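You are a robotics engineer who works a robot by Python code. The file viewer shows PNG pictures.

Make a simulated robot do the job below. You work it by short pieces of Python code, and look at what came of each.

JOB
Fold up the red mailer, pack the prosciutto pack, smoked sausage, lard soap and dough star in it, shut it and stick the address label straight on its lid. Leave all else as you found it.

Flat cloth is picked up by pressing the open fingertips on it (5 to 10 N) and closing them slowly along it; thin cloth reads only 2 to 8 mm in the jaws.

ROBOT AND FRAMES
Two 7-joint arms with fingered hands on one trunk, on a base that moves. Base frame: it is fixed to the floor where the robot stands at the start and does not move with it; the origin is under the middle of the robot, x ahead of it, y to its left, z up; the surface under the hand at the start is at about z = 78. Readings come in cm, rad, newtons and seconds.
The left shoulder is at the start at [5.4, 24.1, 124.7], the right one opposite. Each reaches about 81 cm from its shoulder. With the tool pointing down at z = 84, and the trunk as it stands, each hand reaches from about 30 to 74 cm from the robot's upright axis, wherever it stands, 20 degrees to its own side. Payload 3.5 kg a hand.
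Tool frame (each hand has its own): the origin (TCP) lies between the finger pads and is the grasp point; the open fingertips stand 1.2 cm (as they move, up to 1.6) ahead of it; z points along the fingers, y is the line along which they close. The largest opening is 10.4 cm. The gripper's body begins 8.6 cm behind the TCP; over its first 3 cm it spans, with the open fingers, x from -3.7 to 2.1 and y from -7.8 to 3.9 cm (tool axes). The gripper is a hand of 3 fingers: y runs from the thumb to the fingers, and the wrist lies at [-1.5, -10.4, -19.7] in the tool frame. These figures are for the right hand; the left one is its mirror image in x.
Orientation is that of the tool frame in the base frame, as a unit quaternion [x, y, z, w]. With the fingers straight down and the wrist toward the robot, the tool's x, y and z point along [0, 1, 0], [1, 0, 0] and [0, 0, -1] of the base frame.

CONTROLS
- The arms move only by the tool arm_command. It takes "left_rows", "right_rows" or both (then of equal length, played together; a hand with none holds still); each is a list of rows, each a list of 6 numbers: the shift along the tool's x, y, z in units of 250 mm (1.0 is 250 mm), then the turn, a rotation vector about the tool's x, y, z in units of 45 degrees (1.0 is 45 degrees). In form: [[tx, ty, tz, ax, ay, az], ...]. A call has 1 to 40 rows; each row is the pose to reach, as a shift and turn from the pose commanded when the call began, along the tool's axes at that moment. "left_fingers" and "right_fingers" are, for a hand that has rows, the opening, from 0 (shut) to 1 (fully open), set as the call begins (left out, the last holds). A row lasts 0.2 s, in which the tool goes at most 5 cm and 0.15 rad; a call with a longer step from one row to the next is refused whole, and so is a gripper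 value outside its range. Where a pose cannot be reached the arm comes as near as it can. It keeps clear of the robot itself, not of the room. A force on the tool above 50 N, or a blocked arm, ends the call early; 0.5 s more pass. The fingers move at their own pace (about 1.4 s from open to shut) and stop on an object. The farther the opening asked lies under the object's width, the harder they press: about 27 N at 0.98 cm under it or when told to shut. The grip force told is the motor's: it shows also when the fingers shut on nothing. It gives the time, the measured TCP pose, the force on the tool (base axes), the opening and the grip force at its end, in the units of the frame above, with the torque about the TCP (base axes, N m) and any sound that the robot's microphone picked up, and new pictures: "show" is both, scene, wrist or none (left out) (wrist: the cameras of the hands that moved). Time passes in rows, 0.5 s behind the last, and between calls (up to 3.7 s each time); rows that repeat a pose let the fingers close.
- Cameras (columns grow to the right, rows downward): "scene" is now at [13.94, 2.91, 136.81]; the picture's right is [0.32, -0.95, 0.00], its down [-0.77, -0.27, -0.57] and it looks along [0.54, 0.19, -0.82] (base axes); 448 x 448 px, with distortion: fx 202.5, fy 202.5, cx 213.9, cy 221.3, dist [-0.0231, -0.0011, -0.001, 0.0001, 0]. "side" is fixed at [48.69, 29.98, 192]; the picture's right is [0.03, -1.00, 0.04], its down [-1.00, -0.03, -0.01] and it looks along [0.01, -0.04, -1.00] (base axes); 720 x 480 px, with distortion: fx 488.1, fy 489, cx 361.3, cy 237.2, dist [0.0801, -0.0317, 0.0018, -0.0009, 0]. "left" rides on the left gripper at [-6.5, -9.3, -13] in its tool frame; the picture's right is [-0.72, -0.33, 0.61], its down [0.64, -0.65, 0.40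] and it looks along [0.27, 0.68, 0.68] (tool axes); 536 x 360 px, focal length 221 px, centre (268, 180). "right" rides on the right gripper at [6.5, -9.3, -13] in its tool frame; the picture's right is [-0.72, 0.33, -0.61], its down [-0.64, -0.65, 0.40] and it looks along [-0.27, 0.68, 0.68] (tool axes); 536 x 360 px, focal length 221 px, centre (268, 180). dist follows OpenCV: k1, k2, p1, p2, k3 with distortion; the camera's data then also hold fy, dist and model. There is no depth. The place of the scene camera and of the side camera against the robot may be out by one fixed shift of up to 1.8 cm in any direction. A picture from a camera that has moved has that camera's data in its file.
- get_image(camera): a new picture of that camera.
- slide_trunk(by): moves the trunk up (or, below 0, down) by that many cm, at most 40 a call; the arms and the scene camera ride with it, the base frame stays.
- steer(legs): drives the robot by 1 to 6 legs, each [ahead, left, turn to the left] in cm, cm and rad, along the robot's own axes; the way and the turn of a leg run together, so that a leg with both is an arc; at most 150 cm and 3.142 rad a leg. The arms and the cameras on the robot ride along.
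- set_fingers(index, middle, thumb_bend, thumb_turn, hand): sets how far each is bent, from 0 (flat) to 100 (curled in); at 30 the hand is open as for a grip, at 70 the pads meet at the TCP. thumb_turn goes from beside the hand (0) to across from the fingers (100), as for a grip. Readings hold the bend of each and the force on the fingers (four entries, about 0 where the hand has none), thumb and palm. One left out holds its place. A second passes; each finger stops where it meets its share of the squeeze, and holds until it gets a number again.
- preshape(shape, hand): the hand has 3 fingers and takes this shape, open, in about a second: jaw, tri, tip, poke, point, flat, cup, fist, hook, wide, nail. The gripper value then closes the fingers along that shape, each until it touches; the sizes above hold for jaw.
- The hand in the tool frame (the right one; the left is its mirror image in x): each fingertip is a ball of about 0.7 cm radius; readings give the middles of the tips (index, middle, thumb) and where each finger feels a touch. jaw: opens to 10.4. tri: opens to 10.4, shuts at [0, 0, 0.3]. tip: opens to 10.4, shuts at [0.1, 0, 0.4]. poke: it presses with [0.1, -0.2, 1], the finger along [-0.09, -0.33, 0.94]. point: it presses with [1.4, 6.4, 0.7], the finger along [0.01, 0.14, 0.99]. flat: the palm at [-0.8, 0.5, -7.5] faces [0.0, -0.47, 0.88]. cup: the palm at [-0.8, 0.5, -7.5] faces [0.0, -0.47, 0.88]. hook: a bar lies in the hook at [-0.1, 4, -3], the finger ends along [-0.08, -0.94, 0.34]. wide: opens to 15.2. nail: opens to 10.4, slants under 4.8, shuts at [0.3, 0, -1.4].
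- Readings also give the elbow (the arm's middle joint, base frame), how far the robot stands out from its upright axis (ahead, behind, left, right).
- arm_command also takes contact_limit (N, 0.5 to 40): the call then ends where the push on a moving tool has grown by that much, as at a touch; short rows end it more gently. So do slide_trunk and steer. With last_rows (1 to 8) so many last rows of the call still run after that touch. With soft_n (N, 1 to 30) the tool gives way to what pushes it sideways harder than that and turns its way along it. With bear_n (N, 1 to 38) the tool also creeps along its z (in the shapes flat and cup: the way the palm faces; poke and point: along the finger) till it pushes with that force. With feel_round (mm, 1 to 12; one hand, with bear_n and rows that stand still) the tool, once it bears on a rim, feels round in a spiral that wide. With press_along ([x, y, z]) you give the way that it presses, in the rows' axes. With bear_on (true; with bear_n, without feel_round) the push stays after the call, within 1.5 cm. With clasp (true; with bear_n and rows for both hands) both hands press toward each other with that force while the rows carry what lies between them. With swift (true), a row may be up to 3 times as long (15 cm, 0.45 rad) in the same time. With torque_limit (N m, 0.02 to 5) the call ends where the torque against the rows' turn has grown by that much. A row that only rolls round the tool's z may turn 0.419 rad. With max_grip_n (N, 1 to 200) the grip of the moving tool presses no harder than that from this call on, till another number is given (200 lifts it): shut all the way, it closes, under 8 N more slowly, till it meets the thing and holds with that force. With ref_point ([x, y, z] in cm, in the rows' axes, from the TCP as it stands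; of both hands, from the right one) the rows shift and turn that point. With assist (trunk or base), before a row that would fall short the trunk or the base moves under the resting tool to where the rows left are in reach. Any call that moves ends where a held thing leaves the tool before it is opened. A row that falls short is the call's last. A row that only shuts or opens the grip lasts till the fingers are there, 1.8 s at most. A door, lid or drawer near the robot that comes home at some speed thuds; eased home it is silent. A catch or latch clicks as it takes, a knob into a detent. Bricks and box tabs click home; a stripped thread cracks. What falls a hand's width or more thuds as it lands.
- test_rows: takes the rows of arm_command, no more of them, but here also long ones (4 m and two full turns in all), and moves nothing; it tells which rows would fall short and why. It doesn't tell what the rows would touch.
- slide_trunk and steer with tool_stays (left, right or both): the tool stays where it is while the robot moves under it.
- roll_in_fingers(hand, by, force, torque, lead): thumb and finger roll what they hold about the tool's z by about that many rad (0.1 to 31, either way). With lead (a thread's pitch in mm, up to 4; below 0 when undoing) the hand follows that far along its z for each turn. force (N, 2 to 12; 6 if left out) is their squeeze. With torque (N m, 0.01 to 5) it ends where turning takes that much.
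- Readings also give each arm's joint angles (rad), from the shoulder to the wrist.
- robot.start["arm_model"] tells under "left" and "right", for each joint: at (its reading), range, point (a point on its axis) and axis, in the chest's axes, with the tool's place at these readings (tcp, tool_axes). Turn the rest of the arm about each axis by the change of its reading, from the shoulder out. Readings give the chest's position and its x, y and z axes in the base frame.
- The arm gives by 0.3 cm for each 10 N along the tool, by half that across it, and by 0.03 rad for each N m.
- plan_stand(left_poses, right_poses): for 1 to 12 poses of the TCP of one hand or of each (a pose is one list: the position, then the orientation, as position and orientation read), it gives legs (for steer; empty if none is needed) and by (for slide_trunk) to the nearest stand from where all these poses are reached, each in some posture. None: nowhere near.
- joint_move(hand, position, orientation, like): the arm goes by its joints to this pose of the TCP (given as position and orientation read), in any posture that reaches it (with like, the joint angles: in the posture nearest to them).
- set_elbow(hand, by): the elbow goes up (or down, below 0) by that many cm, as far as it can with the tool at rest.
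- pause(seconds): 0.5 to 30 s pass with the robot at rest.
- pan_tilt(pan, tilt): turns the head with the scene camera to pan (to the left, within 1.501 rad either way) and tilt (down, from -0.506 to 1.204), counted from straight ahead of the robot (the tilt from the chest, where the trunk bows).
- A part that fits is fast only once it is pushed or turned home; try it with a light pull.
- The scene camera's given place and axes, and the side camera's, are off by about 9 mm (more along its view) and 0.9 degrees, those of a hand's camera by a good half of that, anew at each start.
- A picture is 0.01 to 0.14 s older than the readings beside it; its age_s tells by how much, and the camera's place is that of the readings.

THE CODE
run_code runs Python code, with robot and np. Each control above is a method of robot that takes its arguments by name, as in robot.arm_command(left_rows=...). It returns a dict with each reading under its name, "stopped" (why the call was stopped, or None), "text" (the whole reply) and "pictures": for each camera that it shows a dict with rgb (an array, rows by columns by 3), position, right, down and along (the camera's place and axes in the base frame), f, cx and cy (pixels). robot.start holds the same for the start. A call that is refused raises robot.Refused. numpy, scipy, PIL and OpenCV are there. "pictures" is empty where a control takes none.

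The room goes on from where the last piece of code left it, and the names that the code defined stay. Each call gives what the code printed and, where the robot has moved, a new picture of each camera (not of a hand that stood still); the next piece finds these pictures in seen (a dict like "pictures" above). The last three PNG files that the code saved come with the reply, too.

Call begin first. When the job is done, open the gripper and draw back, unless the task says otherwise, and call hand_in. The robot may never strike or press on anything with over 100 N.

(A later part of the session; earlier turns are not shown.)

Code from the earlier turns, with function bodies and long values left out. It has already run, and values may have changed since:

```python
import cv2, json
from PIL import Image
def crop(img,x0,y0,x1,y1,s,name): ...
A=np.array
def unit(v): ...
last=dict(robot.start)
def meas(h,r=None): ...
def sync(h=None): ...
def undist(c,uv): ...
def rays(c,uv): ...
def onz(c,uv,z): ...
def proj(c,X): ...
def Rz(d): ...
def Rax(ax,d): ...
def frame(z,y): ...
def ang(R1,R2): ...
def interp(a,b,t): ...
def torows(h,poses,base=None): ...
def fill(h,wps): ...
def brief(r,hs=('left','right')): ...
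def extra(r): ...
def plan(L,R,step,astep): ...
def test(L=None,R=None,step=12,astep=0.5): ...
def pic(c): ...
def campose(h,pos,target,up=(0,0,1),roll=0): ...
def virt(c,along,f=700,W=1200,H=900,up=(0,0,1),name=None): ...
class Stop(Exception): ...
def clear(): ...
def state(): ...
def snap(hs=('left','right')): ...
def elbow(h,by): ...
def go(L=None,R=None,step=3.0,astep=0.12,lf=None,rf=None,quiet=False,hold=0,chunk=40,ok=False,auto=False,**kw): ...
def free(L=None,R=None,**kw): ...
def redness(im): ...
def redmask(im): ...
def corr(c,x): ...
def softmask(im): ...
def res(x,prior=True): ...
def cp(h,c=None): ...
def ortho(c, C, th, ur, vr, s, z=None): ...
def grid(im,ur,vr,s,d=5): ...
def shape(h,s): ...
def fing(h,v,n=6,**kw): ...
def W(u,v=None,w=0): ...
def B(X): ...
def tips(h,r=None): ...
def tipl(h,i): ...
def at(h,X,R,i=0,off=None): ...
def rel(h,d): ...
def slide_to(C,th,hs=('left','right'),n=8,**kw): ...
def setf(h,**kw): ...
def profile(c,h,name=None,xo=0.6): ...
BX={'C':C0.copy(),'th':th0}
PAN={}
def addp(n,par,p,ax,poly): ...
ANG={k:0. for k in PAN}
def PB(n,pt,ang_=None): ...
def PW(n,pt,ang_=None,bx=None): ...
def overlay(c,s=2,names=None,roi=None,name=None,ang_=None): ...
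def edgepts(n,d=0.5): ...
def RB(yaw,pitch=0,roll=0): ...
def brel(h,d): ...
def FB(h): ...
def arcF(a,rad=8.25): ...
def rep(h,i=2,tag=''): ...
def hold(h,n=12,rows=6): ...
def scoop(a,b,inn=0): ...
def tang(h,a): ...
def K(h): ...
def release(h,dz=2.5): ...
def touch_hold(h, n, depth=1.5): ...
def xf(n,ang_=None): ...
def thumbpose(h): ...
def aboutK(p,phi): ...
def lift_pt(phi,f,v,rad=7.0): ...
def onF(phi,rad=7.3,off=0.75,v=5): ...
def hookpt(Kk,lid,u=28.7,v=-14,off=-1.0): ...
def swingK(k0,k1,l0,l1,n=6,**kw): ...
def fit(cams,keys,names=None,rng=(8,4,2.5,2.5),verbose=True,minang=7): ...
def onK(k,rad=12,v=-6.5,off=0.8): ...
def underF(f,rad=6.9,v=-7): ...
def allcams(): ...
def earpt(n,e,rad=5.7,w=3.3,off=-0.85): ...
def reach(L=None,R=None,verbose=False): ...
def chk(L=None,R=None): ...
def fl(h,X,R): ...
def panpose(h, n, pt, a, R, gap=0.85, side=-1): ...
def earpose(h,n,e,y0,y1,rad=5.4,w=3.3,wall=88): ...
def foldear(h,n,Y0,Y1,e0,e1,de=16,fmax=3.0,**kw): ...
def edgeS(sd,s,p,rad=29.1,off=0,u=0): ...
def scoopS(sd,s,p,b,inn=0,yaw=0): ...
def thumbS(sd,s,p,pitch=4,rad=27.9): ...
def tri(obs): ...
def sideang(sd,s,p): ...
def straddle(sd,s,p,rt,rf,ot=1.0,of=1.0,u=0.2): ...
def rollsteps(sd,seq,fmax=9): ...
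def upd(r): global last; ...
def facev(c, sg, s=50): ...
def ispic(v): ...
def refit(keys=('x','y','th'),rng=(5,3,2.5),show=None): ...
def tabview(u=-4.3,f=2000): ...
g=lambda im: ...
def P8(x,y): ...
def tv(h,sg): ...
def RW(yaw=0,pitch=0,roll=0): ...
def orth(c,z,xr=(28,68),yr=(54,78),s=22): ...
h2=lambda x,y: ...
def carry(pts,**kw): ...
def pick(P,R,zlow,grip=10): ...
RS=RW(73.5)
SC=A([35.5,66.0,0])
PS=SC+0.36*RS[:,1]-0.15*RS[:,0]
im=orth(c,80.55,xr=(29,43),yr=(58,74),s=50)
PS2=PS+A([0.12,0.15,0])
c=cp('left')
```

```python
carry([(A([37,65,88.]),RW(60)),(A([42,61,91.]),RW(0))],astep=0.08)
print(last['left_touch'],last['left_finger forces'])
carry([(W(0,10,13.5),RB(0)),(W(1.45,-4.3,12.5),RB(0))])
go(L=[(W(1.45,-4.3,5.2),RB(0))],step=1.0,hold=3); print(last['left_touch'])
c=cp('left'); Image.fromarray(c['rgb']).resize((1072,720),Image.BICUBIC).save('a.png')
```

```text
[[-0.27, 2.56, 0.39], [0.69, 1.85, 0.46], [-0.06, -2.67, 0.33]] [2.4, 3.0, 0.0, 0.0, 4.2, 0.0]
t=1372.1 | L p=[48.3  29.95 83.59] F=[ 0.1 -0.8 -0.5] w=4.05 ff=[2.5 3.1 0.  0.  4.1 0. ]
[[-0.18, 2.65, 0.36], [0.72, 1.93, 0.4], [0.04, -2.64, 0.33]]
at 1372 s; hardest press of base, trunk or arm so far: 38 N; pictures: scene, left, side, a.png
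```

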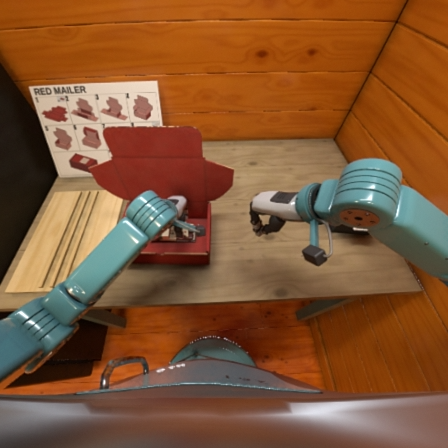

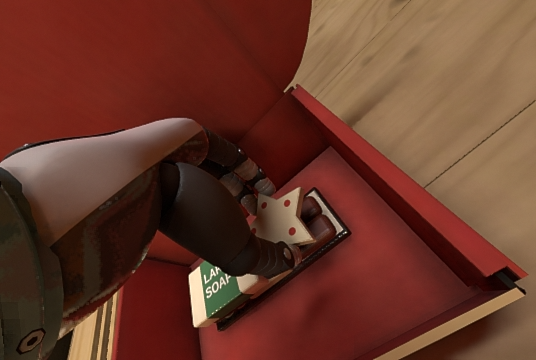

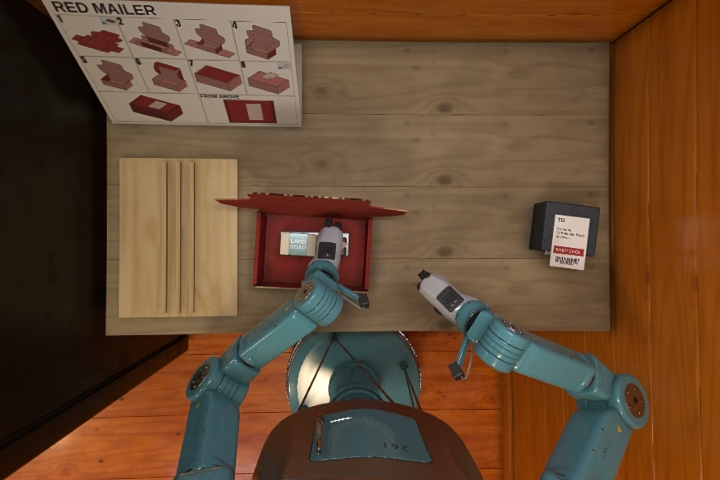

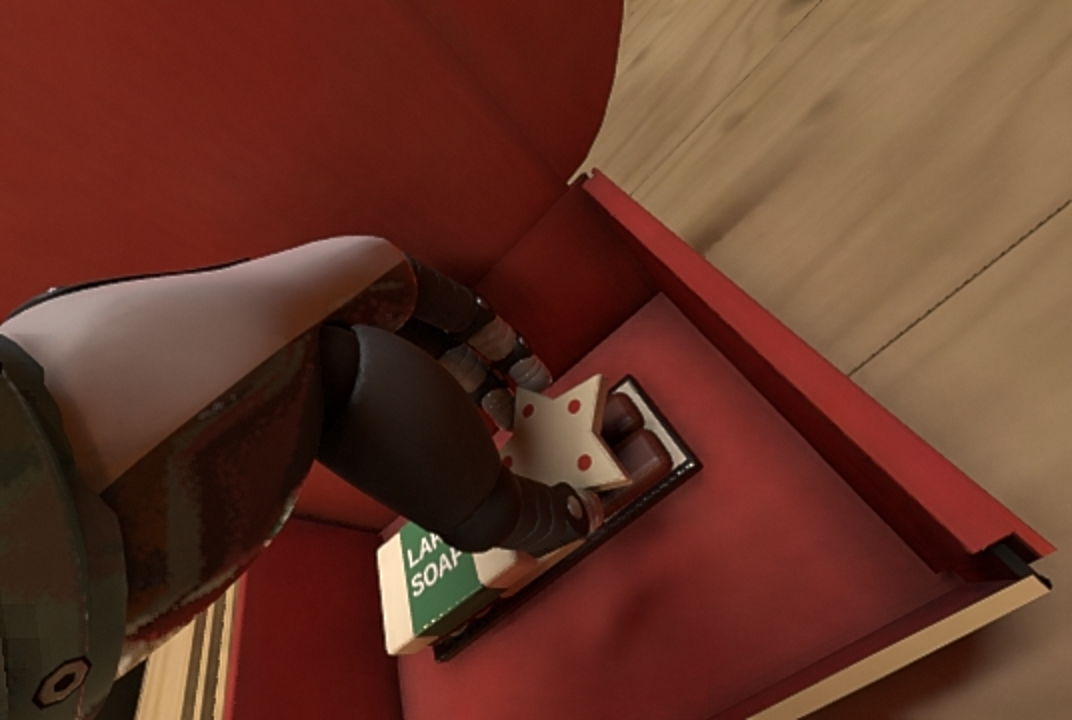

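```python
r=go(L=[(W(1.55,-4.3,2.6),RB(0))],step=0.1,contact_limit=1.6,quiet=True); print(B(tips('left')),last['left_finger forces'])
fing('left',0.52,n=6,ok=True)
go(L=[(W(1.5,-4.3,6.5),RB(0))],step=0.3,quiet=True)
go(L=[(W(0,-2,13),RB(0))],step=1.5,hold=2,quiet=True,max_grip_n=200)
c=cp('left'); Image.fromarray(c['rgb']).resize((1072,720),Image.BICUBIC).save('a.png')
free(L=[(W(-4,10,15),RB(-20)),(W(-6,22,17),RB(-40))],quiet=True)
refit(('x','y','th','K','lid'),show='b.png'); state()
```

```text
t=1377.9 STOP:stopped in row 26 (left hand): the force on the tool changed by as much as was asked; the commanded pose now lies on the row's line, as far along as the tool got | L p=[48.46 29.88 81.24] F=[ 0.2 -0.3  1.9] w=3.96 ff=[3.  3.8 0.  0.1 4.2 0. ] ERR 0.32/0.007
   > stopped in row 26 (left hand): the force on the tool changed by as much as was asked; the commanded pose now lies on the row's line, as far along as the tool got
[[ 4.44 -4.85  2.54]
 [ 3.77 -3.17  2.49]
 [-1.76 -4.34  2.68]] [3.0, 3.8, 0.0, 0.1, 4.2, 0.0]
left 0.52 bend [48.0, 50.0, 49.0, 100.0] tips [[-0.62, 3.55, 0.45], [0.99, 3.39, 0.43], [-0.16, -3.57, 0.25]] w 5.52 g 0.0 F [-1.4, -0.3, 0.5] ff [0.1, 1.3, 0.0, 0.0, 0.0, 0.1]
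left elbow [11.24, 68.24, 100.81] [6.08 6.92] None
left elbow [12.95, 64.41, 98.01] [9.98 6.82] None
fit x=47.09(0.1) y=34.47(0.1) th=-1.92(0.4) K=85.32(1.7) lid=2.83(2.3) n 304 med 0.26
left [41.64 56.22 95.5 ] z [ 0. -0. -1.] y [ 0.75 -0.66  0.  ] elb [12.95, 64.41, 98.01] q [0.25, 0.621, 0.332, 2.105, 1.126, -1.751, -0.457] jaw 5.53
right [39.87 10.13 94.18] z [ 0.    0.01 -1.  ] y [0.72 0.69 0.01] elb [22.08, -21.68, 103.49] q [0.731, 0.78, -0.791, 2.36, 0.831, -1.393, 0.412] jaw 0.0
clear [9.98 6.82] chest [5.07, 21.95, 121.44]
at 1390 s; hardest press of base, trunk or arm so far: 38 N; pictures: scene, left, side, a.png, b.png
```

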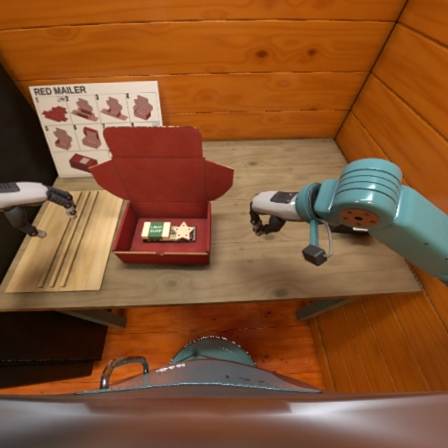

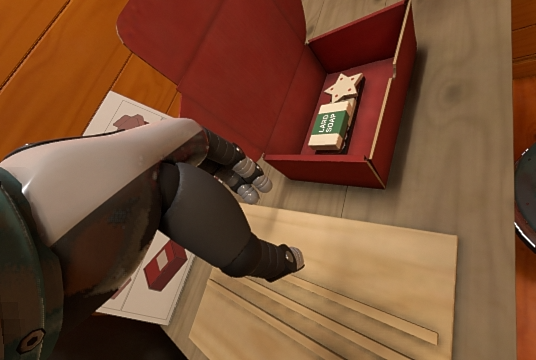

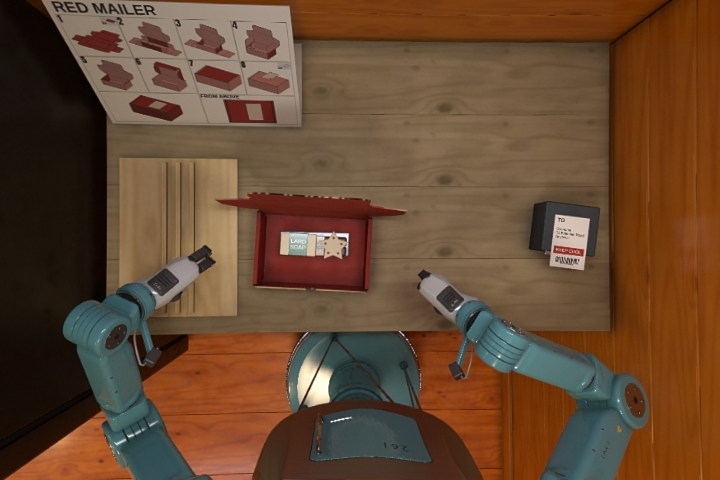

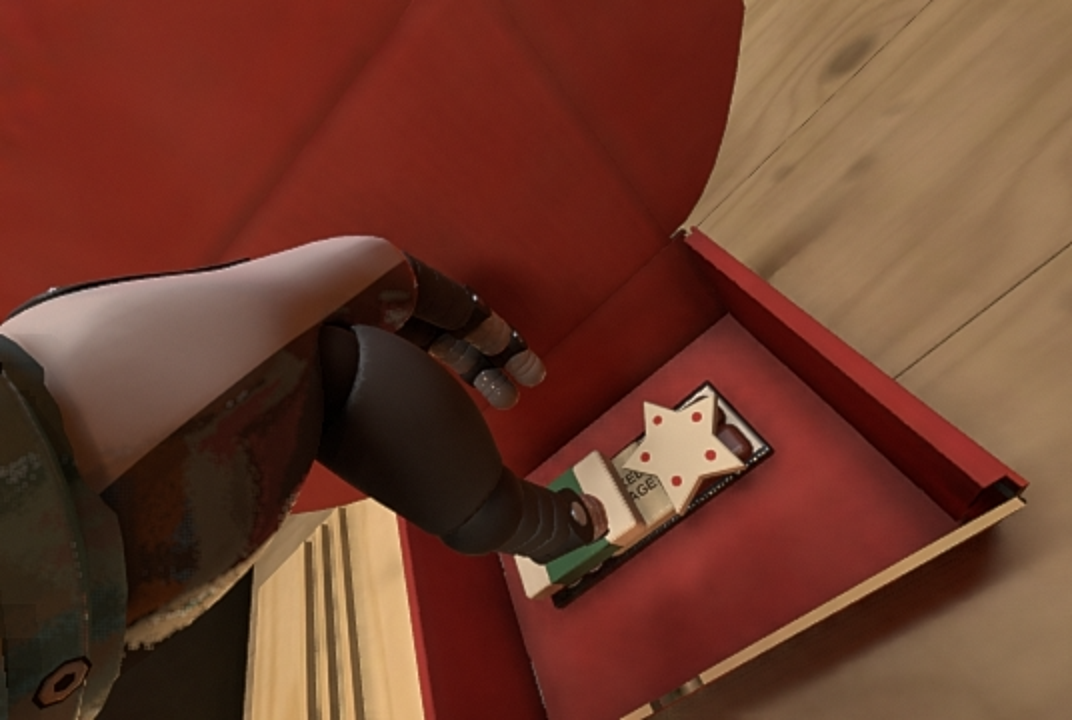

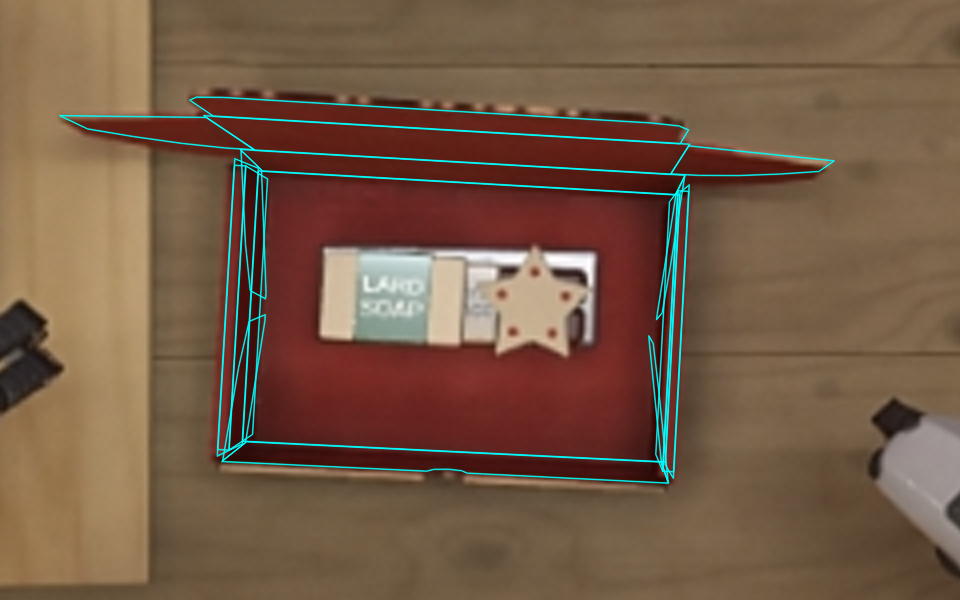

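```python
for n in ('lid','T','DL','K'): print(n,{k:(np.round(v,2).tolist() if isinstance(v,np.ndarray) else v) for k,v in PAN[n].items()})
fing('right',0.3)
free(R=[(W(0,-12,14),RB(90,0))],quiet=True); elbow('right',-4)
go(R=[(W(0,-12,3.5),RB(90,0))],step=1.0,hold=2,quiet=True); print(FB('right'),last['right_finger forces'])
fing('right',0.0,n=8,max_grip_n=15,ok=True); print(B(tips('right')),FB('right'))
```

```text
lid {'par': 'K', 'p': [16.1, 0.0, 0.0], 'ax': [0.0, -1.0, 0.0], 'poly': [[16.1, -11.25, 0.0], [16.1, 11.25, 0.0], [31.5, 11.25, 0.0], [31.5, -11.25, 0.0]]}
T {'par': 'lid', 'p': [31.5, 0.0, 0.0], 'ax': [0.0, -1.0, 0.0], 'poly': [[31.5, -10.8, 0.0], [31.5, 10.8, 0.0], [37.3, 10.8, 0.0], [38.55, 10.3, 0.0], [39.05, 9.1, 0.0], [39.05, -9.1, 0.0], [38.55, -10.3, 0.0], [37.3, -10.8, 0.0]]}
DL {'par': 'lid', 'p': [0.0, 11.25, 0.0], 'ax': [1.0, 0.0, 0.0], 'poly': [[16.3, 11.25, 0.0], [16.6, 12.8, 0.0], [17.9, 14.8, 0.0], [20.2, 16.8, 0.0], [22.9, 18.5, 0.0], [28.4, 18.5, 0.0], [30.8, 11.25, 0.0]]}
K {'par': 'base', 'p': [7.85, 0.0, 0.0], 'ax': [0.0, -1.0, 0.0], 'poly': [[7.85, -12.05, 0.0], [7.85, 12.05, 0.0], [16.1, 12.05, 0.0], [16.1, -12.05, 0.0]]}
right 0.3 bend [58.0, 58.0, 59.0, 100.0] tips [[0.62, 2.16, 0.37], [-1.12, 2.28, 0.4], [0.0, -2.34, 0.31]] w 3.01 g 0.1 F [0.1, -0.7, -0.2] ff [0.0, 0.0, 0.1, 0.1, 0.0, 0.1]
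right elbow [29.29, -6.2, 100.94] [ 9.88 22.72] None
[ 0.16  0.24 -0.04] [0.0, 0.0, 0.0, 0.1, 0.0, 0.1]
right 0.0 bend [70.0, 69.0, 67.0, 100.0] tips [[0.51, 0.88, 0.32], [-1.08, 0.88, 0.38], [-0.08, -1.08, 0.33]] w 0.6 g 15.3 F [-1.1, -0.2, -0.5] ff [7.1, 6.3, 0.1, 0.1, 13.5, 0.0]
[[ -0.49 -11.09   3.1 ]
 [  1.1  -11.07   3.05]
 [  0.12 -13.04   3.07]] [-0.33 -0.12  0.1 ]
at 1402 s; hardest press of base, trunk or arm so far: 38 N; pictures: scene, right, side
```

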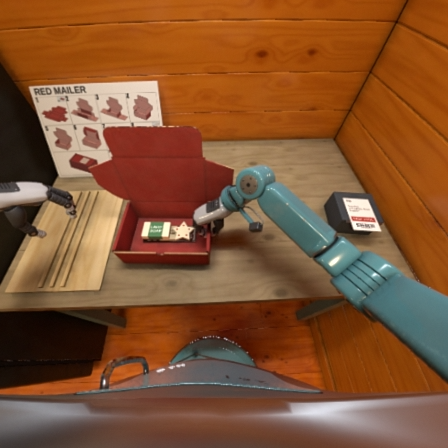

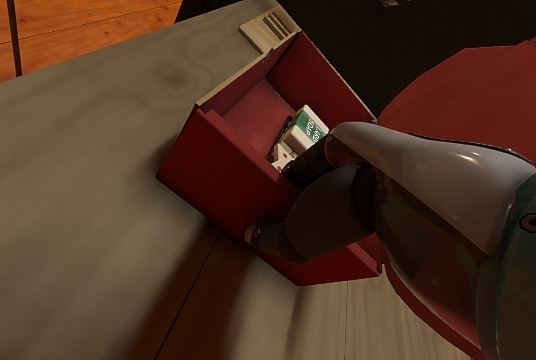

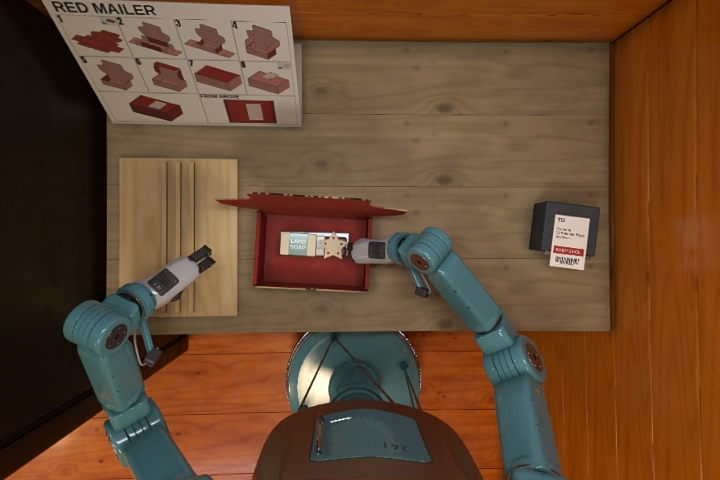

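```python
F0=FB('right')
for k in range(3):
    r=slide_to(BX['C'][:2]+[-0.4,-4.0],BX['th']+0.5,hs=('right',),step=0.4,quiet=True,ok=True); upd(robot.pause(seconds=1.0)); print(FB('right'),last['right_finger forces'])
fing('right',0.22,n=5,ok=True)
go(R=[brel('right',[0,0,11])],step=1.0,quiet=True,max_grip_n=200)
free(R=[(W(-4,-20,16),RB(60))],quiet=True)
refit(('x','y','th','K','lid'),rng=(8,5,3,2.5)); overlay(cp('side'),4,roi=(250,170,490,320),name='b.png'); state()
```

```text
[ 0.02  1.37 -0.1 ] [7.7, 6.8, 0.0, 0.1, 13.0, 0.0]
[ 0.26  1.29 -0.39] [7.4, 6.9, 0.0, 0.0, 13.4, 0.0]
[0.72 0.97 0.84] [7.9, 6.2, 0.1, 0.0, 13.9, 0.0]
right 0.22 bend [62.0, 62.0, 62.0, 100.0] tips [[0.67, 1.84, 0.36], [-1.13, 1.9, 0.2], [-0.02, -1.97, 0.28]] w 2.25 g 0.0 F [0.2, 0.7, 1.1] ff [0.0, 0.0, 0.1, 0.0, 0.0, 0.0]
fit x=46.13(0.1) y=22.12(0.1) th=-1.88(0.4) K=83.90(1.9) lid=4.51(2.4) n 360 med 0.51
left [41.77 56.28 95.32] z [ 0.  0. -1.] y [ 0.75 -0.66  0.  ] elb [12.72, 64.51, 97.85] q [0.251, 0.625, 0.328, 2.107, 1.126, -1.751, -0.456] jaw 5.53
right [41.95  2.01 93.97] z [ 0.    0.01 -1.  ] y [0.49 0.87 0.01] elb [17.28, -22.71, 101.68] q [0.485, 0.789, -0.316, 2.168, 1.203, -1.445, -0.288] jaw 2.25
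clear [9.88 5.62] chest [5.1, 21.98, 121.38]
at 1422 s; hardest press of base, trunk or arm so far: 38 N; pictures: scene, right, side, b.png
```

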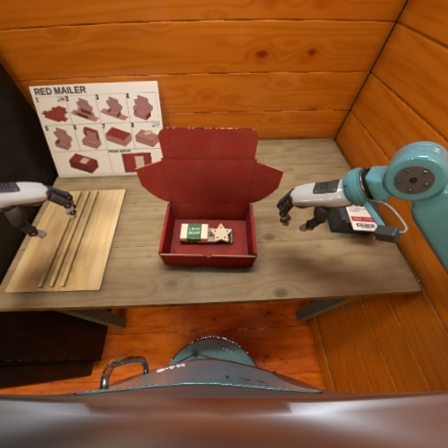

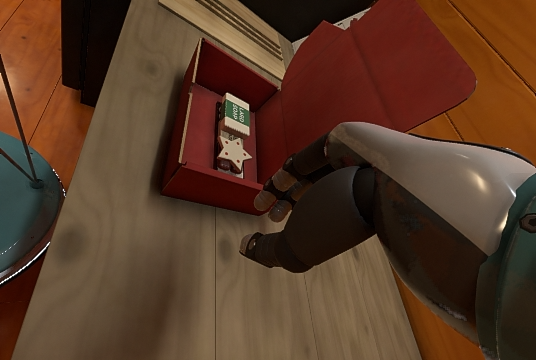

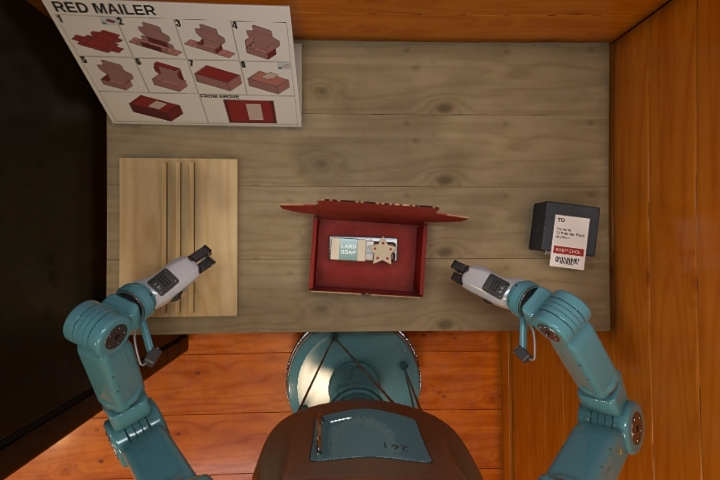

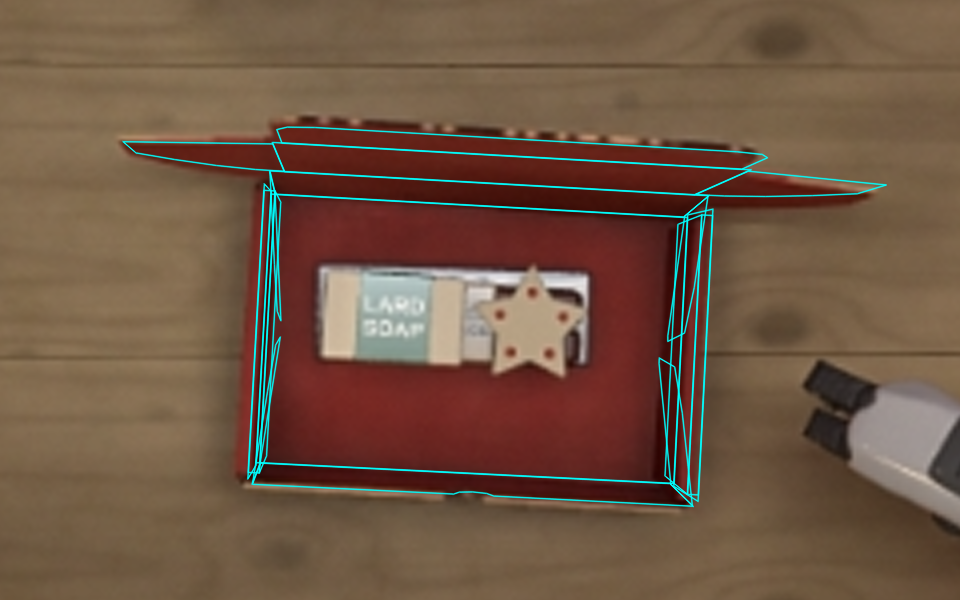

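```python
def refit(keys=('x','y','th'),rng=(5,3,2.5),show=None):
    sd_,sc_=cp('side'),cp('scene')
    fit([sd_,sc_],list(keys),rng=rng)
    if show: overlay(sd_,4,roi=(250,170,490,320),name=show)
BX['C'][1]=22.15; BX['th']=-1.7
def AN(**kw):
    a=dict(ANG); a.update(kw); return a
def tpose(h,n,pt,a,R,gap=1.0,side=-1,idx=(0,1,2)):
    nn=(Rz(BX['th'])@xf(n,a)[0])[:,2]*side
    T=A(last[h+'_fingertips'],float)[list(idx)]@R.T; m=T.mean(0); d=((T-m)@nn).min()
    return (PW(n,pt,a)+nn*(gap-d)-m,R)
def HS(hd,el=0,h='left'):
    # handshake: z horizontal with heading hd (box), y to the hand's own side
    z=A([np.cos(np.radians(el)),0,np.sin(np.radians(el))]); y=A([0,1.,0])*(1 if h=='left' else -1)
    return Rz(BX['th']+hd)@np.stack([np.cross(y,z),y,z],1)
fing('left',0.0,n=6); fing('right',0.0,n=4)
r=upd(robot.slide_trunk(by=14)); sync('left'); sync('right'); state()
a1=AN(K=90,lid=9,T=0)
sup=tpose('left','lid',[29.5,0,0],a1,HS(-38,-5),gap=0.8,side=1); print(B(sup[0]),sup)
print(reach(L=[(W(-8,14,24),HS(-38,-20)),(sup[0]-[6,0,0],sup[1]),sup,(sup[0]-[0,0,4],sup[1])]))
ps=[tpose('right','T',[37.8,0,0],AN(K=90,lid=9,T=t),RB(80,0)) for t in (0,50,105)]
print([B(p[0]) for p in ps]); print(reach(R=[(W(0,-15,36),RB(80)),(W(11,0,36),RB(80))]+ps))
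```

```text
left 0.0 bend [71.0, 72.0, 72.0, 100.0] tips [[-0.62, 0.23, 0.43], [1.01, 0.25, 0.21], [0.06, -0.36, 0.11]] w 0.0 g 26.8 F [0.5, -0.1, 0.0] ff [0.0, 0.1, 0.1, 0.0, 0.1, 0.0]
right 0.0 bend [70.0, 71.0, 70.0, 100.0] tips [[0.62, 0.38, 0.39], [-1.12, 0.35, 0.27], [-0.26, 0.0, 0.24]] w 0.01 g 27.4 F [-0.3, 0.4, 0.4] ff [0.1, 0.1, 0.0, 0.0, 0.1, 0.1]
left [ 41.68  56.34 109.3 ] z [ 0.  0. -1.] y [ 0.75 -0.66 -0.  ] elb [9.72, 70.36, 118.3] q [0.199, 0.93, 0.068, 2.0, 1.279, -1.419, -0.353] jaw 0.0
right [ 41.91   2.17 108.01] z [ 0.    0.01 -1.  ] y [0.49 0.87 0.01] elb [16.88, -24.05, 118.92] q [0.574, 0.866, -0.517, 2.047, 1.269, -1.316, -0.293] jaw 0.01
clear [3.68 4.22] chest [2.17, 22.1, 135.41]
[ 4.33  0.11 21.46] (array([50.47, 22.14, 99.79]), array([[-0.07,  0.64,  0.77],
       [ 0.06,  0.77, -0.64],
       [-1.  ,  0.  , -0.09]]))
left hand would fall short: row 6, 7, 8 (row 6: joint 7 at its end (1 is at the shoulder); short by 1.9 cm and 0.035 rad; another posture of the arm reaches the last pose; with assist the robot looks for a place from which the rows are in reach)
False
[array([ 5.97, -0.17, 30.28]), array([ 0.52, -0.17, 28.32]), array([-1.15, -0.17, 22.41])]
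True
at 1430 s; hardest press of base, trunk or arm so far: 38 N; pictures: scene, right, left, side
```

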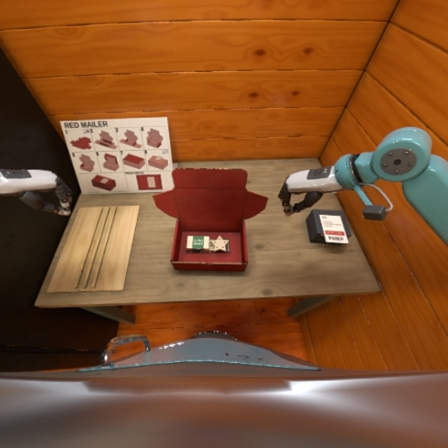

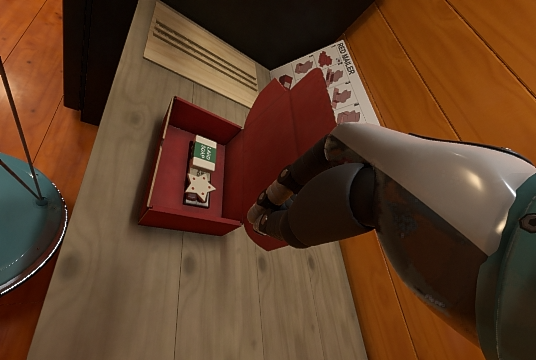

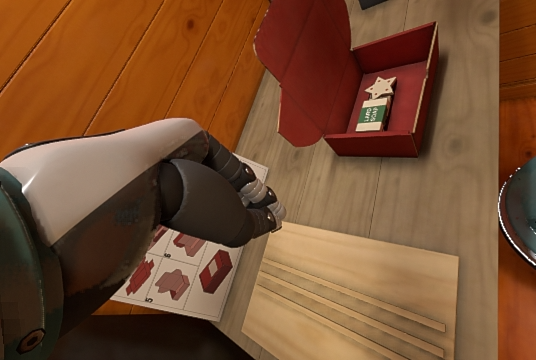

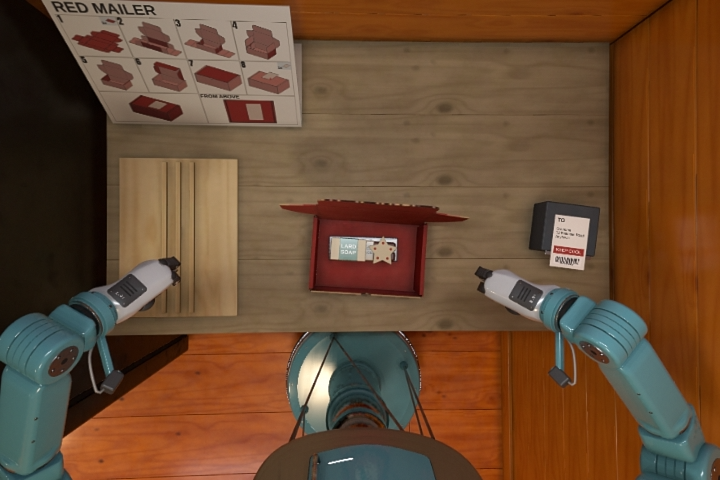

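```python
elbow('left',-6); elbow('right',-6)
free(L=[(W(-6,16,26),RB(-30,20))],R=[(W(-2,-16,36),RB(70,0))],quiet=True); state()
NAT=unit(A([0,0.47,0.88]))
def HN(hd,el,rho,h='left'):
    sg=1 if h=='left' else -1
    R0=RB(0,61.9)@np.eye(3); R0=Rz(-BX['th'])@R0
    return Rz(BX['th']+hd)@Rax([0,1,0],-el)@Rax([1,0,0],-sg*rho)@R0
print(HN(0,0,90).round(2))
for hd,el,rho in ((-10,-5,90),(-10,-5,80),(-10,-5,70),(-25,-5,80),(-25,-15,80),(-10,-20,90),(5,-10,90),(-25,5,80)):
    R_=HN(hd,el,rho); sup=tpose('left','lid',[29.5,0,0],a1,R_,gap=0.8,side=1)
    print(hd,el,rho,end=' '); print(reach(L=[(sup[0]-[7,-5,0],R_),sup,(sup[0]-[0,0,4],sup[1])]))
print(robot.start['arm_model']['left'])
```

```text
left elbow [12.03, 64.46, 112.79] [10.08  4.22] None
right elbow [16.82, -18.85, 113.56] [10.08  9.82] None
left [ 40.51  38.16 104.39] z [ 0.29 -0.18 -0.94] y [ 0.8  -0.49  0.34] elb [3.24, 52.51, 106.15] q [-0.093, 0.223, -0.037, 2.334, 0.559, -1.222, -0.29] jaw 0.0
right [ 43.67   6.14 114.45] z [-0.  0. -1.] y [0.37 0.93 0.  ] elb [22.96, -15.88, 116.07] q [0.714, 0.508, -0.333, 1.965, 1.206, -1.744, -0.368] jaw 0.01
clear [23.08 13.02] chest [2.13, 22.1, 135.44]
[[ 0.    0.5   0.87]
 [ 0.    0.87 -0.5 ]
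 [-1.    0.   -0.  ]]
-10 -5 90 left hand would fall short: row 4, 5, 6 (row 4: joint 7 at its end (1 is at the shoulder); short by 0.6 cm and 0.087 rad; another posture of the arm reaches the last pose; with assist the robot looks for a place from which the rows are in reach)
False
-10 -5 80 left hand would fall short: row 6 (row 6: joint 7 at its end (1 is at the shoulder); short by 3.5 cm and 0.0 rad; another posture of the arm reaches the last pose; with assist the robot looks for a place from which the rows are in reach)
False
-10 -5 70 left hand would fall short: row 6 (row 6: joint 7 at its end (1 is at the shoulder); short by 1.0 cm and 0.0 rad; another posture of the arm reaches the last pose; with assist the robot looks for a place from which the rows are in reach)
False
-25 -5 80 True
-25 -15 80 True
-10 -20 90 True
5 -10 90 left hand would fall short: row 5, 6 (row 5: the arm would meet the robot's body; short by 3.1 cm and 0.0 rad; another posture of the arm reaches the last pose; with assist the robot looks for a place from which the rows are in reach)
False
-25 5 80 True
{'at': [-0.61121, 0.76655, 0.83357, 2.50018, 0.9992, -1.36816, 0.24382], 'range': [[-1.15192, 2.96706], [-0.40143, 2.56563], [-2.56563, 2.56563], [0.03491, 2.51327], [-2.86234, 2.86234], [-2.00713, 2.00713], [-3.00197, 3.00197]], 'point': [[2.0, 17.35, 0.0], [2.0, 24.05, 0.0], [-1.74, 30.33, -5.34], [-8.04, 46.5, -17.69], [0.65, 46.82, -14.23], [16.5, 42.34, -4.89], [20.21, 42.34, -8.94]], 'axis': [[0.0, -1.0, 0.0], [0.819, 0.0, -0.5739], [0.4134, -0.6936, 0.5899], [0.3388, -0.4842, -0.8067], [-0.8369, 0.2367, -0.4935], [-0.1782, -0.9704, -0.1631], [-0.6753, 0.0001, 0.7375]], 'slides': [False, False, False, False, False, False, False], 'tcp': [28.78, 40.82, -23.52], 'tool_axes': [[0.0001,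 1.0, 0.0], [0.9954, -0.0001, 0.0955], [0.0955, 0.0, -0.9954]]}
at 1435 s; hardest press of base, trunk or arm so far: 38 N; pictures: scene, right, left, side
```

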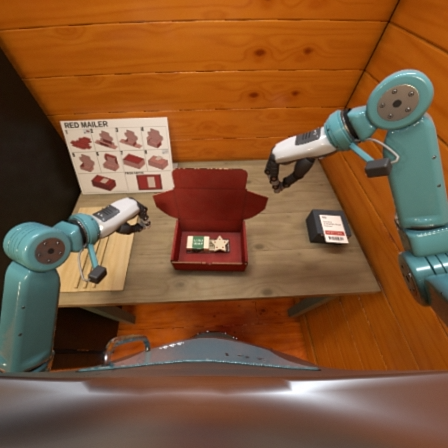

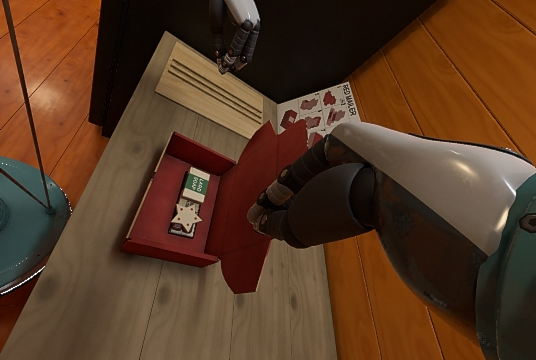

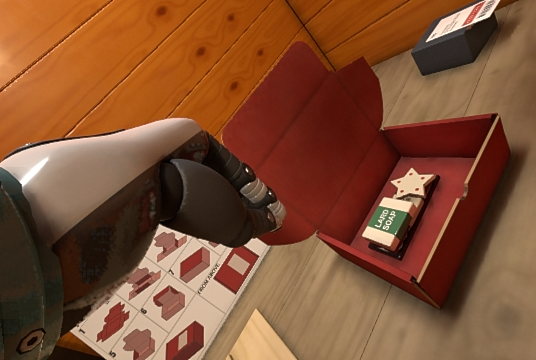

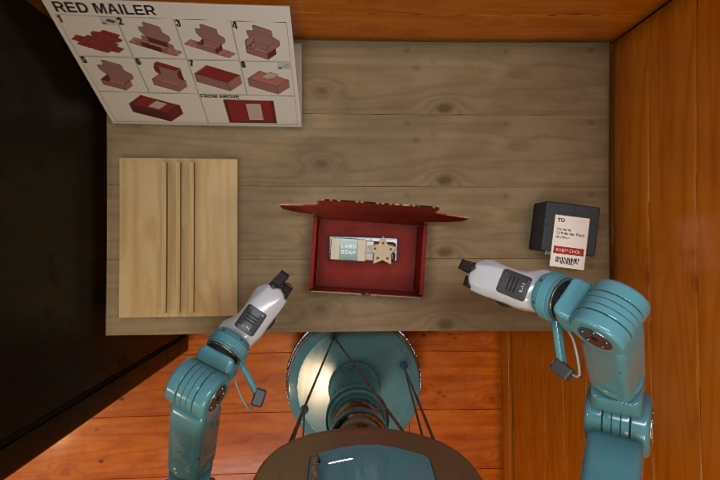

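```python
RSUP=HN(-22,-8,82)
sup=tpose('left','lid',[29.4,0,0],a1,RSUP,gap=0.8,side=1)
chk(L=[(sup[0]-[5,-8,0],RSUP),sup,(sup[0]-[0,0,4],sup[1])])
free(L=[(sup[0]-[5,-8,0],RSUP),sup],quiet=True); state()
RP=RB(80,0)
p0_=tpose('right','T',[37.8,0,0],ANG,RP,gap=2.0)
free(R=[(W(4,-8,36),RP),(A([p0_[0][0],p0_[0][1],p0_[0][2]+5]),RP)],quiet=True)
go(R=[p0_],step=1,hold=2,quiet=True); state(); print(B(tips('right')),B(tips('left')),FB('right'),FB('left'))
overlay(cp('scene'),3,roi=(110,110,330,290),name='a.png')
```

```text
left hand would fall short: row 6 (row 6: joint 7 at its end (1 is at the shoulder); short by 1.3 cm and 0.0 rad; another posture of the arm reaches the last pose; with assist the robot looks for a place from which the rows are in reach)
Traceback (most recent call last):
  File "code142", line 3, in <module>
    chk(L=[(sup[0]-[5,-8,0],RSUP),sup,(sup[0]-[0,0,4],sup[1])])
    ~~~^^^^^^^^^^^^^^^^^^^^^^^^^^^^^^^^^^^^^^^^^^^^^^^^^^^^^^^^
  File "code57", line 9, in chk
    if not reach(L,R): raise Stop('not in reach')
                       ^^^^^^^^^^^^^^^^^^^^^^^^^^
Stop: not in reach
at 1435 s; hardest press of base, trunk or arm so far: 38 N; pictures: scene, side
```

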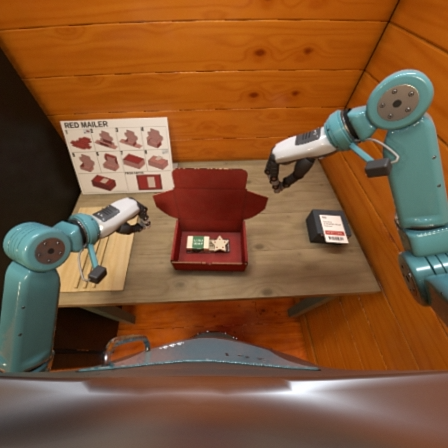

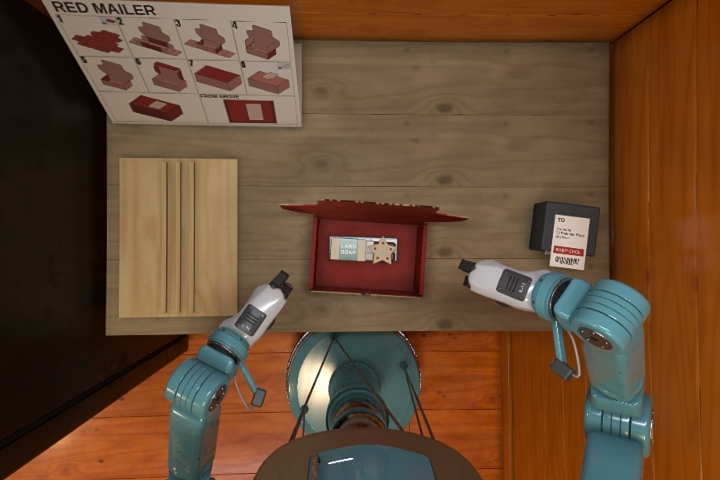

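```python
r=upd(robot.slide_trunk(by=-6)); sync('left'); sync('right'); state()
RSUP=HN(-22,-8,82); RP=RB(80,0)
sup=tpose('left','lid',[29.4,0,0],a1,RSUP,gap=0.8,side=1)
print(reach(L=[(sup[0]-[5,-8,0],RSUP),sup,(sup[0]-[-0.6,0,4],sup[1])]))
p0_=tpose('right','T',[37.8,0,0],ANG,RP,gap=2.0)
print(reach(R=[(W(-2,-16,35),RP),(W(4,-8,35),RP),(p0_[0]+[0,0,4.5],RP),p0_]+[tpose('right','T',[37.8,0,0],AN(K=90,lid=9,T=t),RP) for t in (0,50,105)]))
```

```text
left [40.58 38.32 98.48] z [ 0.29 -0.18 -0.94] y [ 0.8  -0.49  0.34] elb [4.19, 61.41, 103.2] q [-0.052, 0.555, -0.213, 2.363, 0.534, -1.037, 0.042] jaw 0.0
right [ 43.51   6.09 108.51] z [ 0.  0. -1.] y [0.37 0.93 0.  ] elb [23.09, -20.0, 113.38] q [0.813, 0.686, -0.511, 2.007, 1.325, -1.562, -0.286] jaw 0.01
clear [12.98  8.42] chest [3.09, 22.07, 129.55]
True
True
at 1436 s; hardest press of base, trunk or arm so far: 38 N; pictures: scene, right, left, side
```

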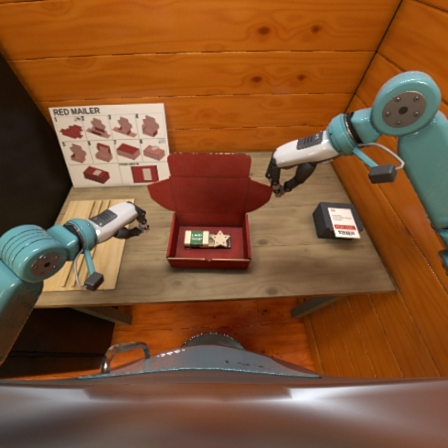

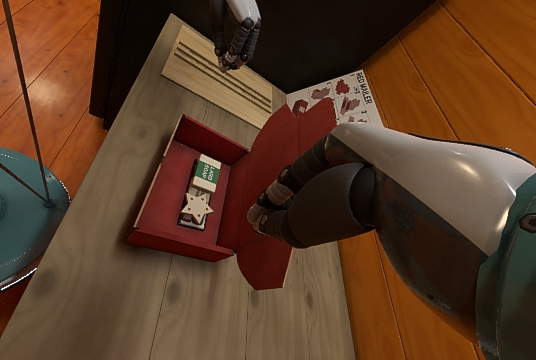

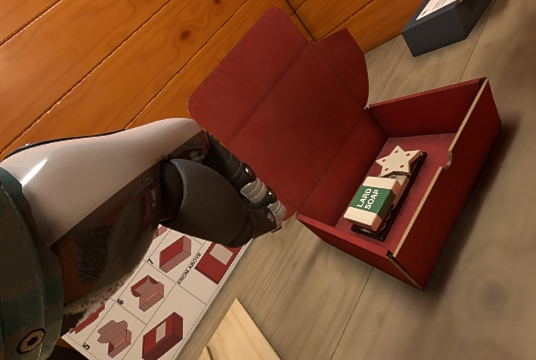

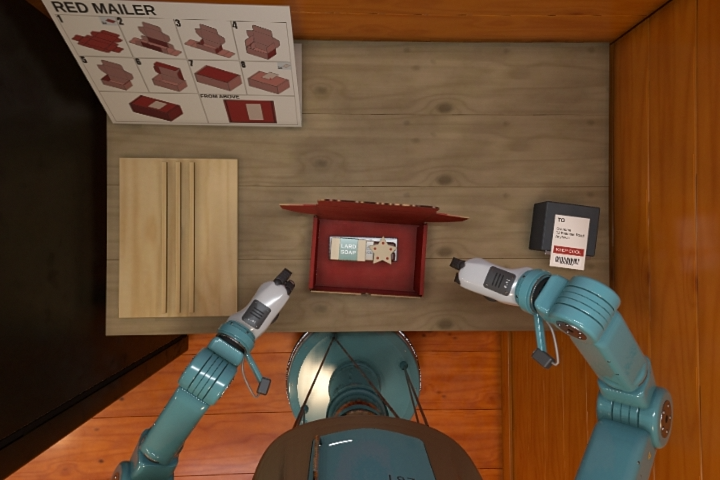

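```python
free(L=[(sup[0]-[5,-8,0],RSUP),sup],quiet=True); state()
free(R=[(W(-2,-16,35),RP),(W(4,-8,35),RP),(p0_[0]+[0,0,4.5],RP)],quiet=True)
go(R=[p0_],step=1,hold=2,quiet=True); state(); print(B(tips('right')),B(tips('left')),FB('right'),FB('left'))
overlay(cp('scene'),3,roi=(110,110,330,290),name='a.png')
```

```text
left [50.3  22.12 99.72] z [ 0.6  -0.78 -0.19] y [0.8  0.6  0.06] elb [5.86, 45.25, 99.15] q [0.009, 0.024, -0.527, 1.82, -0.733, -0.396, 2.126] jaw 0.0
right [ 43.77   6.05 108.46] z [-0. -0. -1.] y [ 0.37  0.93 -0.  ] elb [23.39, -20.0, 113.21] q [0.817, 0.686, -0.51, 2.007, 1.326, -1.566, -0.284] jaw 0.01
clear [28.98  8.42] chest [3.25, 22.0, 129.4]
left [50.29 22.14 99.7 ] z [ 0.6  -0.78 -0.19] y [0.8  0.6  0.06] elb [5.95, 45.44, 99.27] q [0.009, 0.026, -0.527, 1.822, -0.731, -0.398, 2.126] jaw 0.0
right [ 58.12  21.75 108.42] z [-0.  0. -1.] y [ 0.2   0.98 -0.  ] elb [34.32, -2.23, 120.26] q [1.271, 0.079, -0.761, 0.983, 1.222, -1.44, -0.712] jaw 0.01
clear [28.98 26.12] chest [3.26, 22.14, 129.41]
[[11.47  0.37 29.67]
 [13.16  0.1  29.82]
 [12.2  -0.11 30.02]] [[ 4.65 -0.18 21.91]
 [ 4.41  0.29 20.36]
 [ 3.94 -0.18 21.27]] [ 0.2  -0.17 -0.49] [ 0.18 -0.01  0.15]
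at 1449 s; hardest press of base, trunk or arm so far: 38 N; pictures: scene, right, left, side, a.png
```

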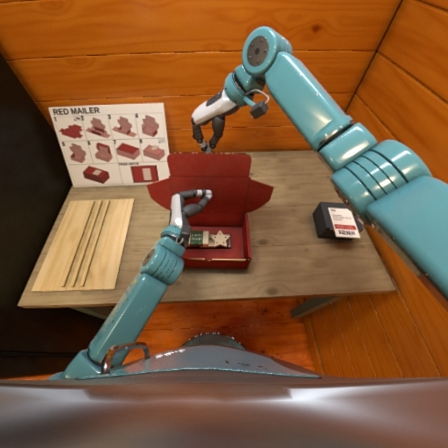

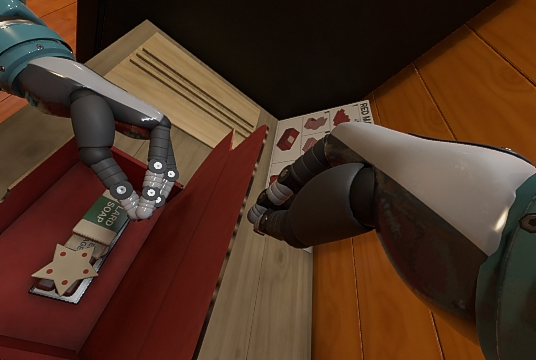

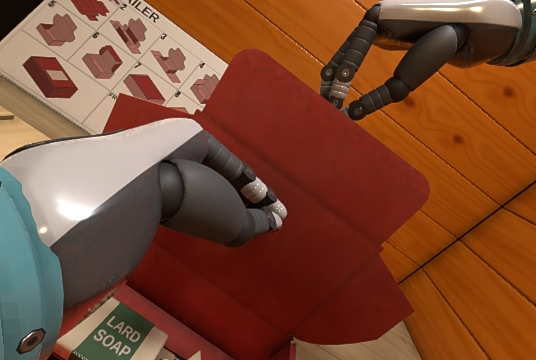

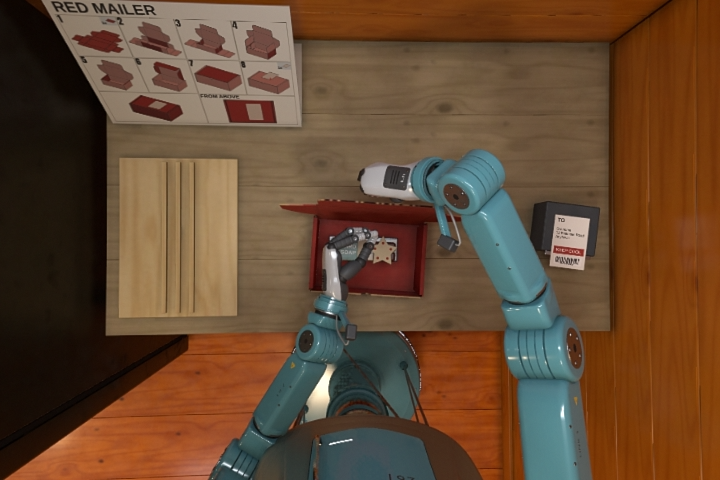

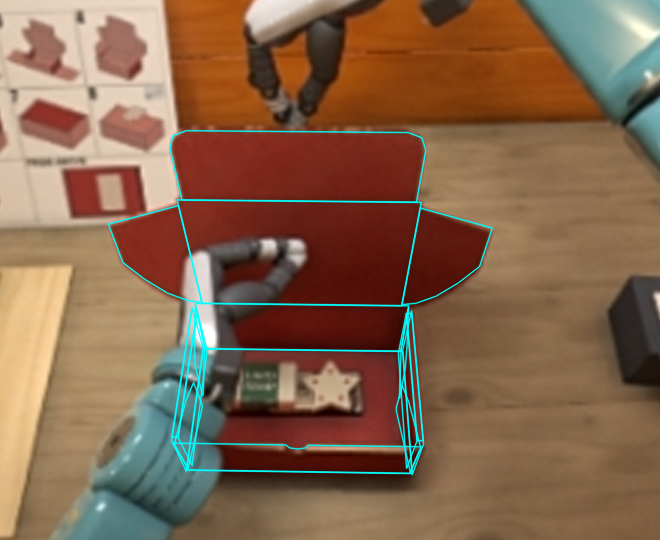

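```python
def rep2(tag):
    print(tag,'FR',FB('right').round(1),'FL',FB('left').round(1),'ffR',last['right_finger forces'],'ffL',last['left_finger forces'])
for a in (AN(),AN(K=87,lid=6),AN(K=90,lid=9),AN(K=90,lid=9,T=12),AN(K=90,lid=9,T=25),AN(K=90,lid=9,T=38),AN(K=90,lid=9,T=50)):
    go(R=[tpose('right','T',[37.6,0,0],a,RP)],step=0.4,hold=3,quiet=True); rep2((round(a['K']),round(a['lid']),round(a['T'])))
    if max(last['right_finger forces'])>8: break
ANG.update(K=90,lid=9,T=50)
refit(('x','y','th','lid','T'),rng=(6,4,2.5))
overlay(cp('right'),2,name='a.png'); overlay(cp('scene'),3,roi=(110,110,330,290),name='b.png')
```

```text
(84, 5, 0) FR [0.1 0.  0.3] FL [-0.1  0.2  0.2] ffR [0.2, 0.0, 0.0, 0.0, 0.0, 0.0] ffL [0.0, 0.1, 0.1, 0.1, 0.0, 0.0]
(87, 6, 0) FR [ 0.5  0.2 -0.1] FL [ 0.3  0.1 -0.2] ffR [0.1, 0.1, 0.0, 0.0, 0.1, 0.0] ffL [0.0, 0.1, 0.0, 0.1, 0.0, 0.0]
(90, 9, 0) FR [ 0.4 -0.1 -0.2] FL [-0.2 -0.1 -0. ] ffR [0.1, 0.0, 0.0, 0.0, 0.1, 0.1] ffL [0.0, 0.0, 0.1, 0.0, 0.0, 0.0]
(90, 9, 12) FR [ 3.  0. -0.] FL [-3.   0.2 -0.4] ffR [0.0, 0.0, 0.0, 0.0, 0.0, 0.0] ffL [0.1, 2.8, 0.0, 0.0, 0.0, 0.0]
(90, 9, 25) FR [ 3.5 -0.   0.5] FL [-4.3 -0.5 -1.2] ffR [0.1, 0.0, 0.0, 0.0, 0.1, 0.0] ffL [0.0, 4.5, 0.0, 0.1, 0.0, 0.1]
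(90, 9, 38) FR [4.5 0.6 1.2] FL [-5.6 -0.8 -2.9] ffR [0.0, 0.0, 0.0, 0.0, 0.1, 0.1] ffL [0.0, 3.1, 0.1, 0.0, 0.1, 0.1]
(90, 9, 50) FR [4.1 0.4 2. ] FL [-5.  -0.3 -3. ] ffR [0.0, 0.0, 0.0, 0.1, 0.0, 0.1] ffL [0.0, 3.0, 0.0, 0.1, 0.0, 0.0]
fit x=47.13(0.1) y=22.13(0.1) th=-3.98(0.3) lid=14.36(0.4) T=30.36(40.0) n 312 med 0.35
at 1461 s; hardest press of base, trunk or arm so far: 38 N; pictures: scene, right, side, a.png, b.png
```

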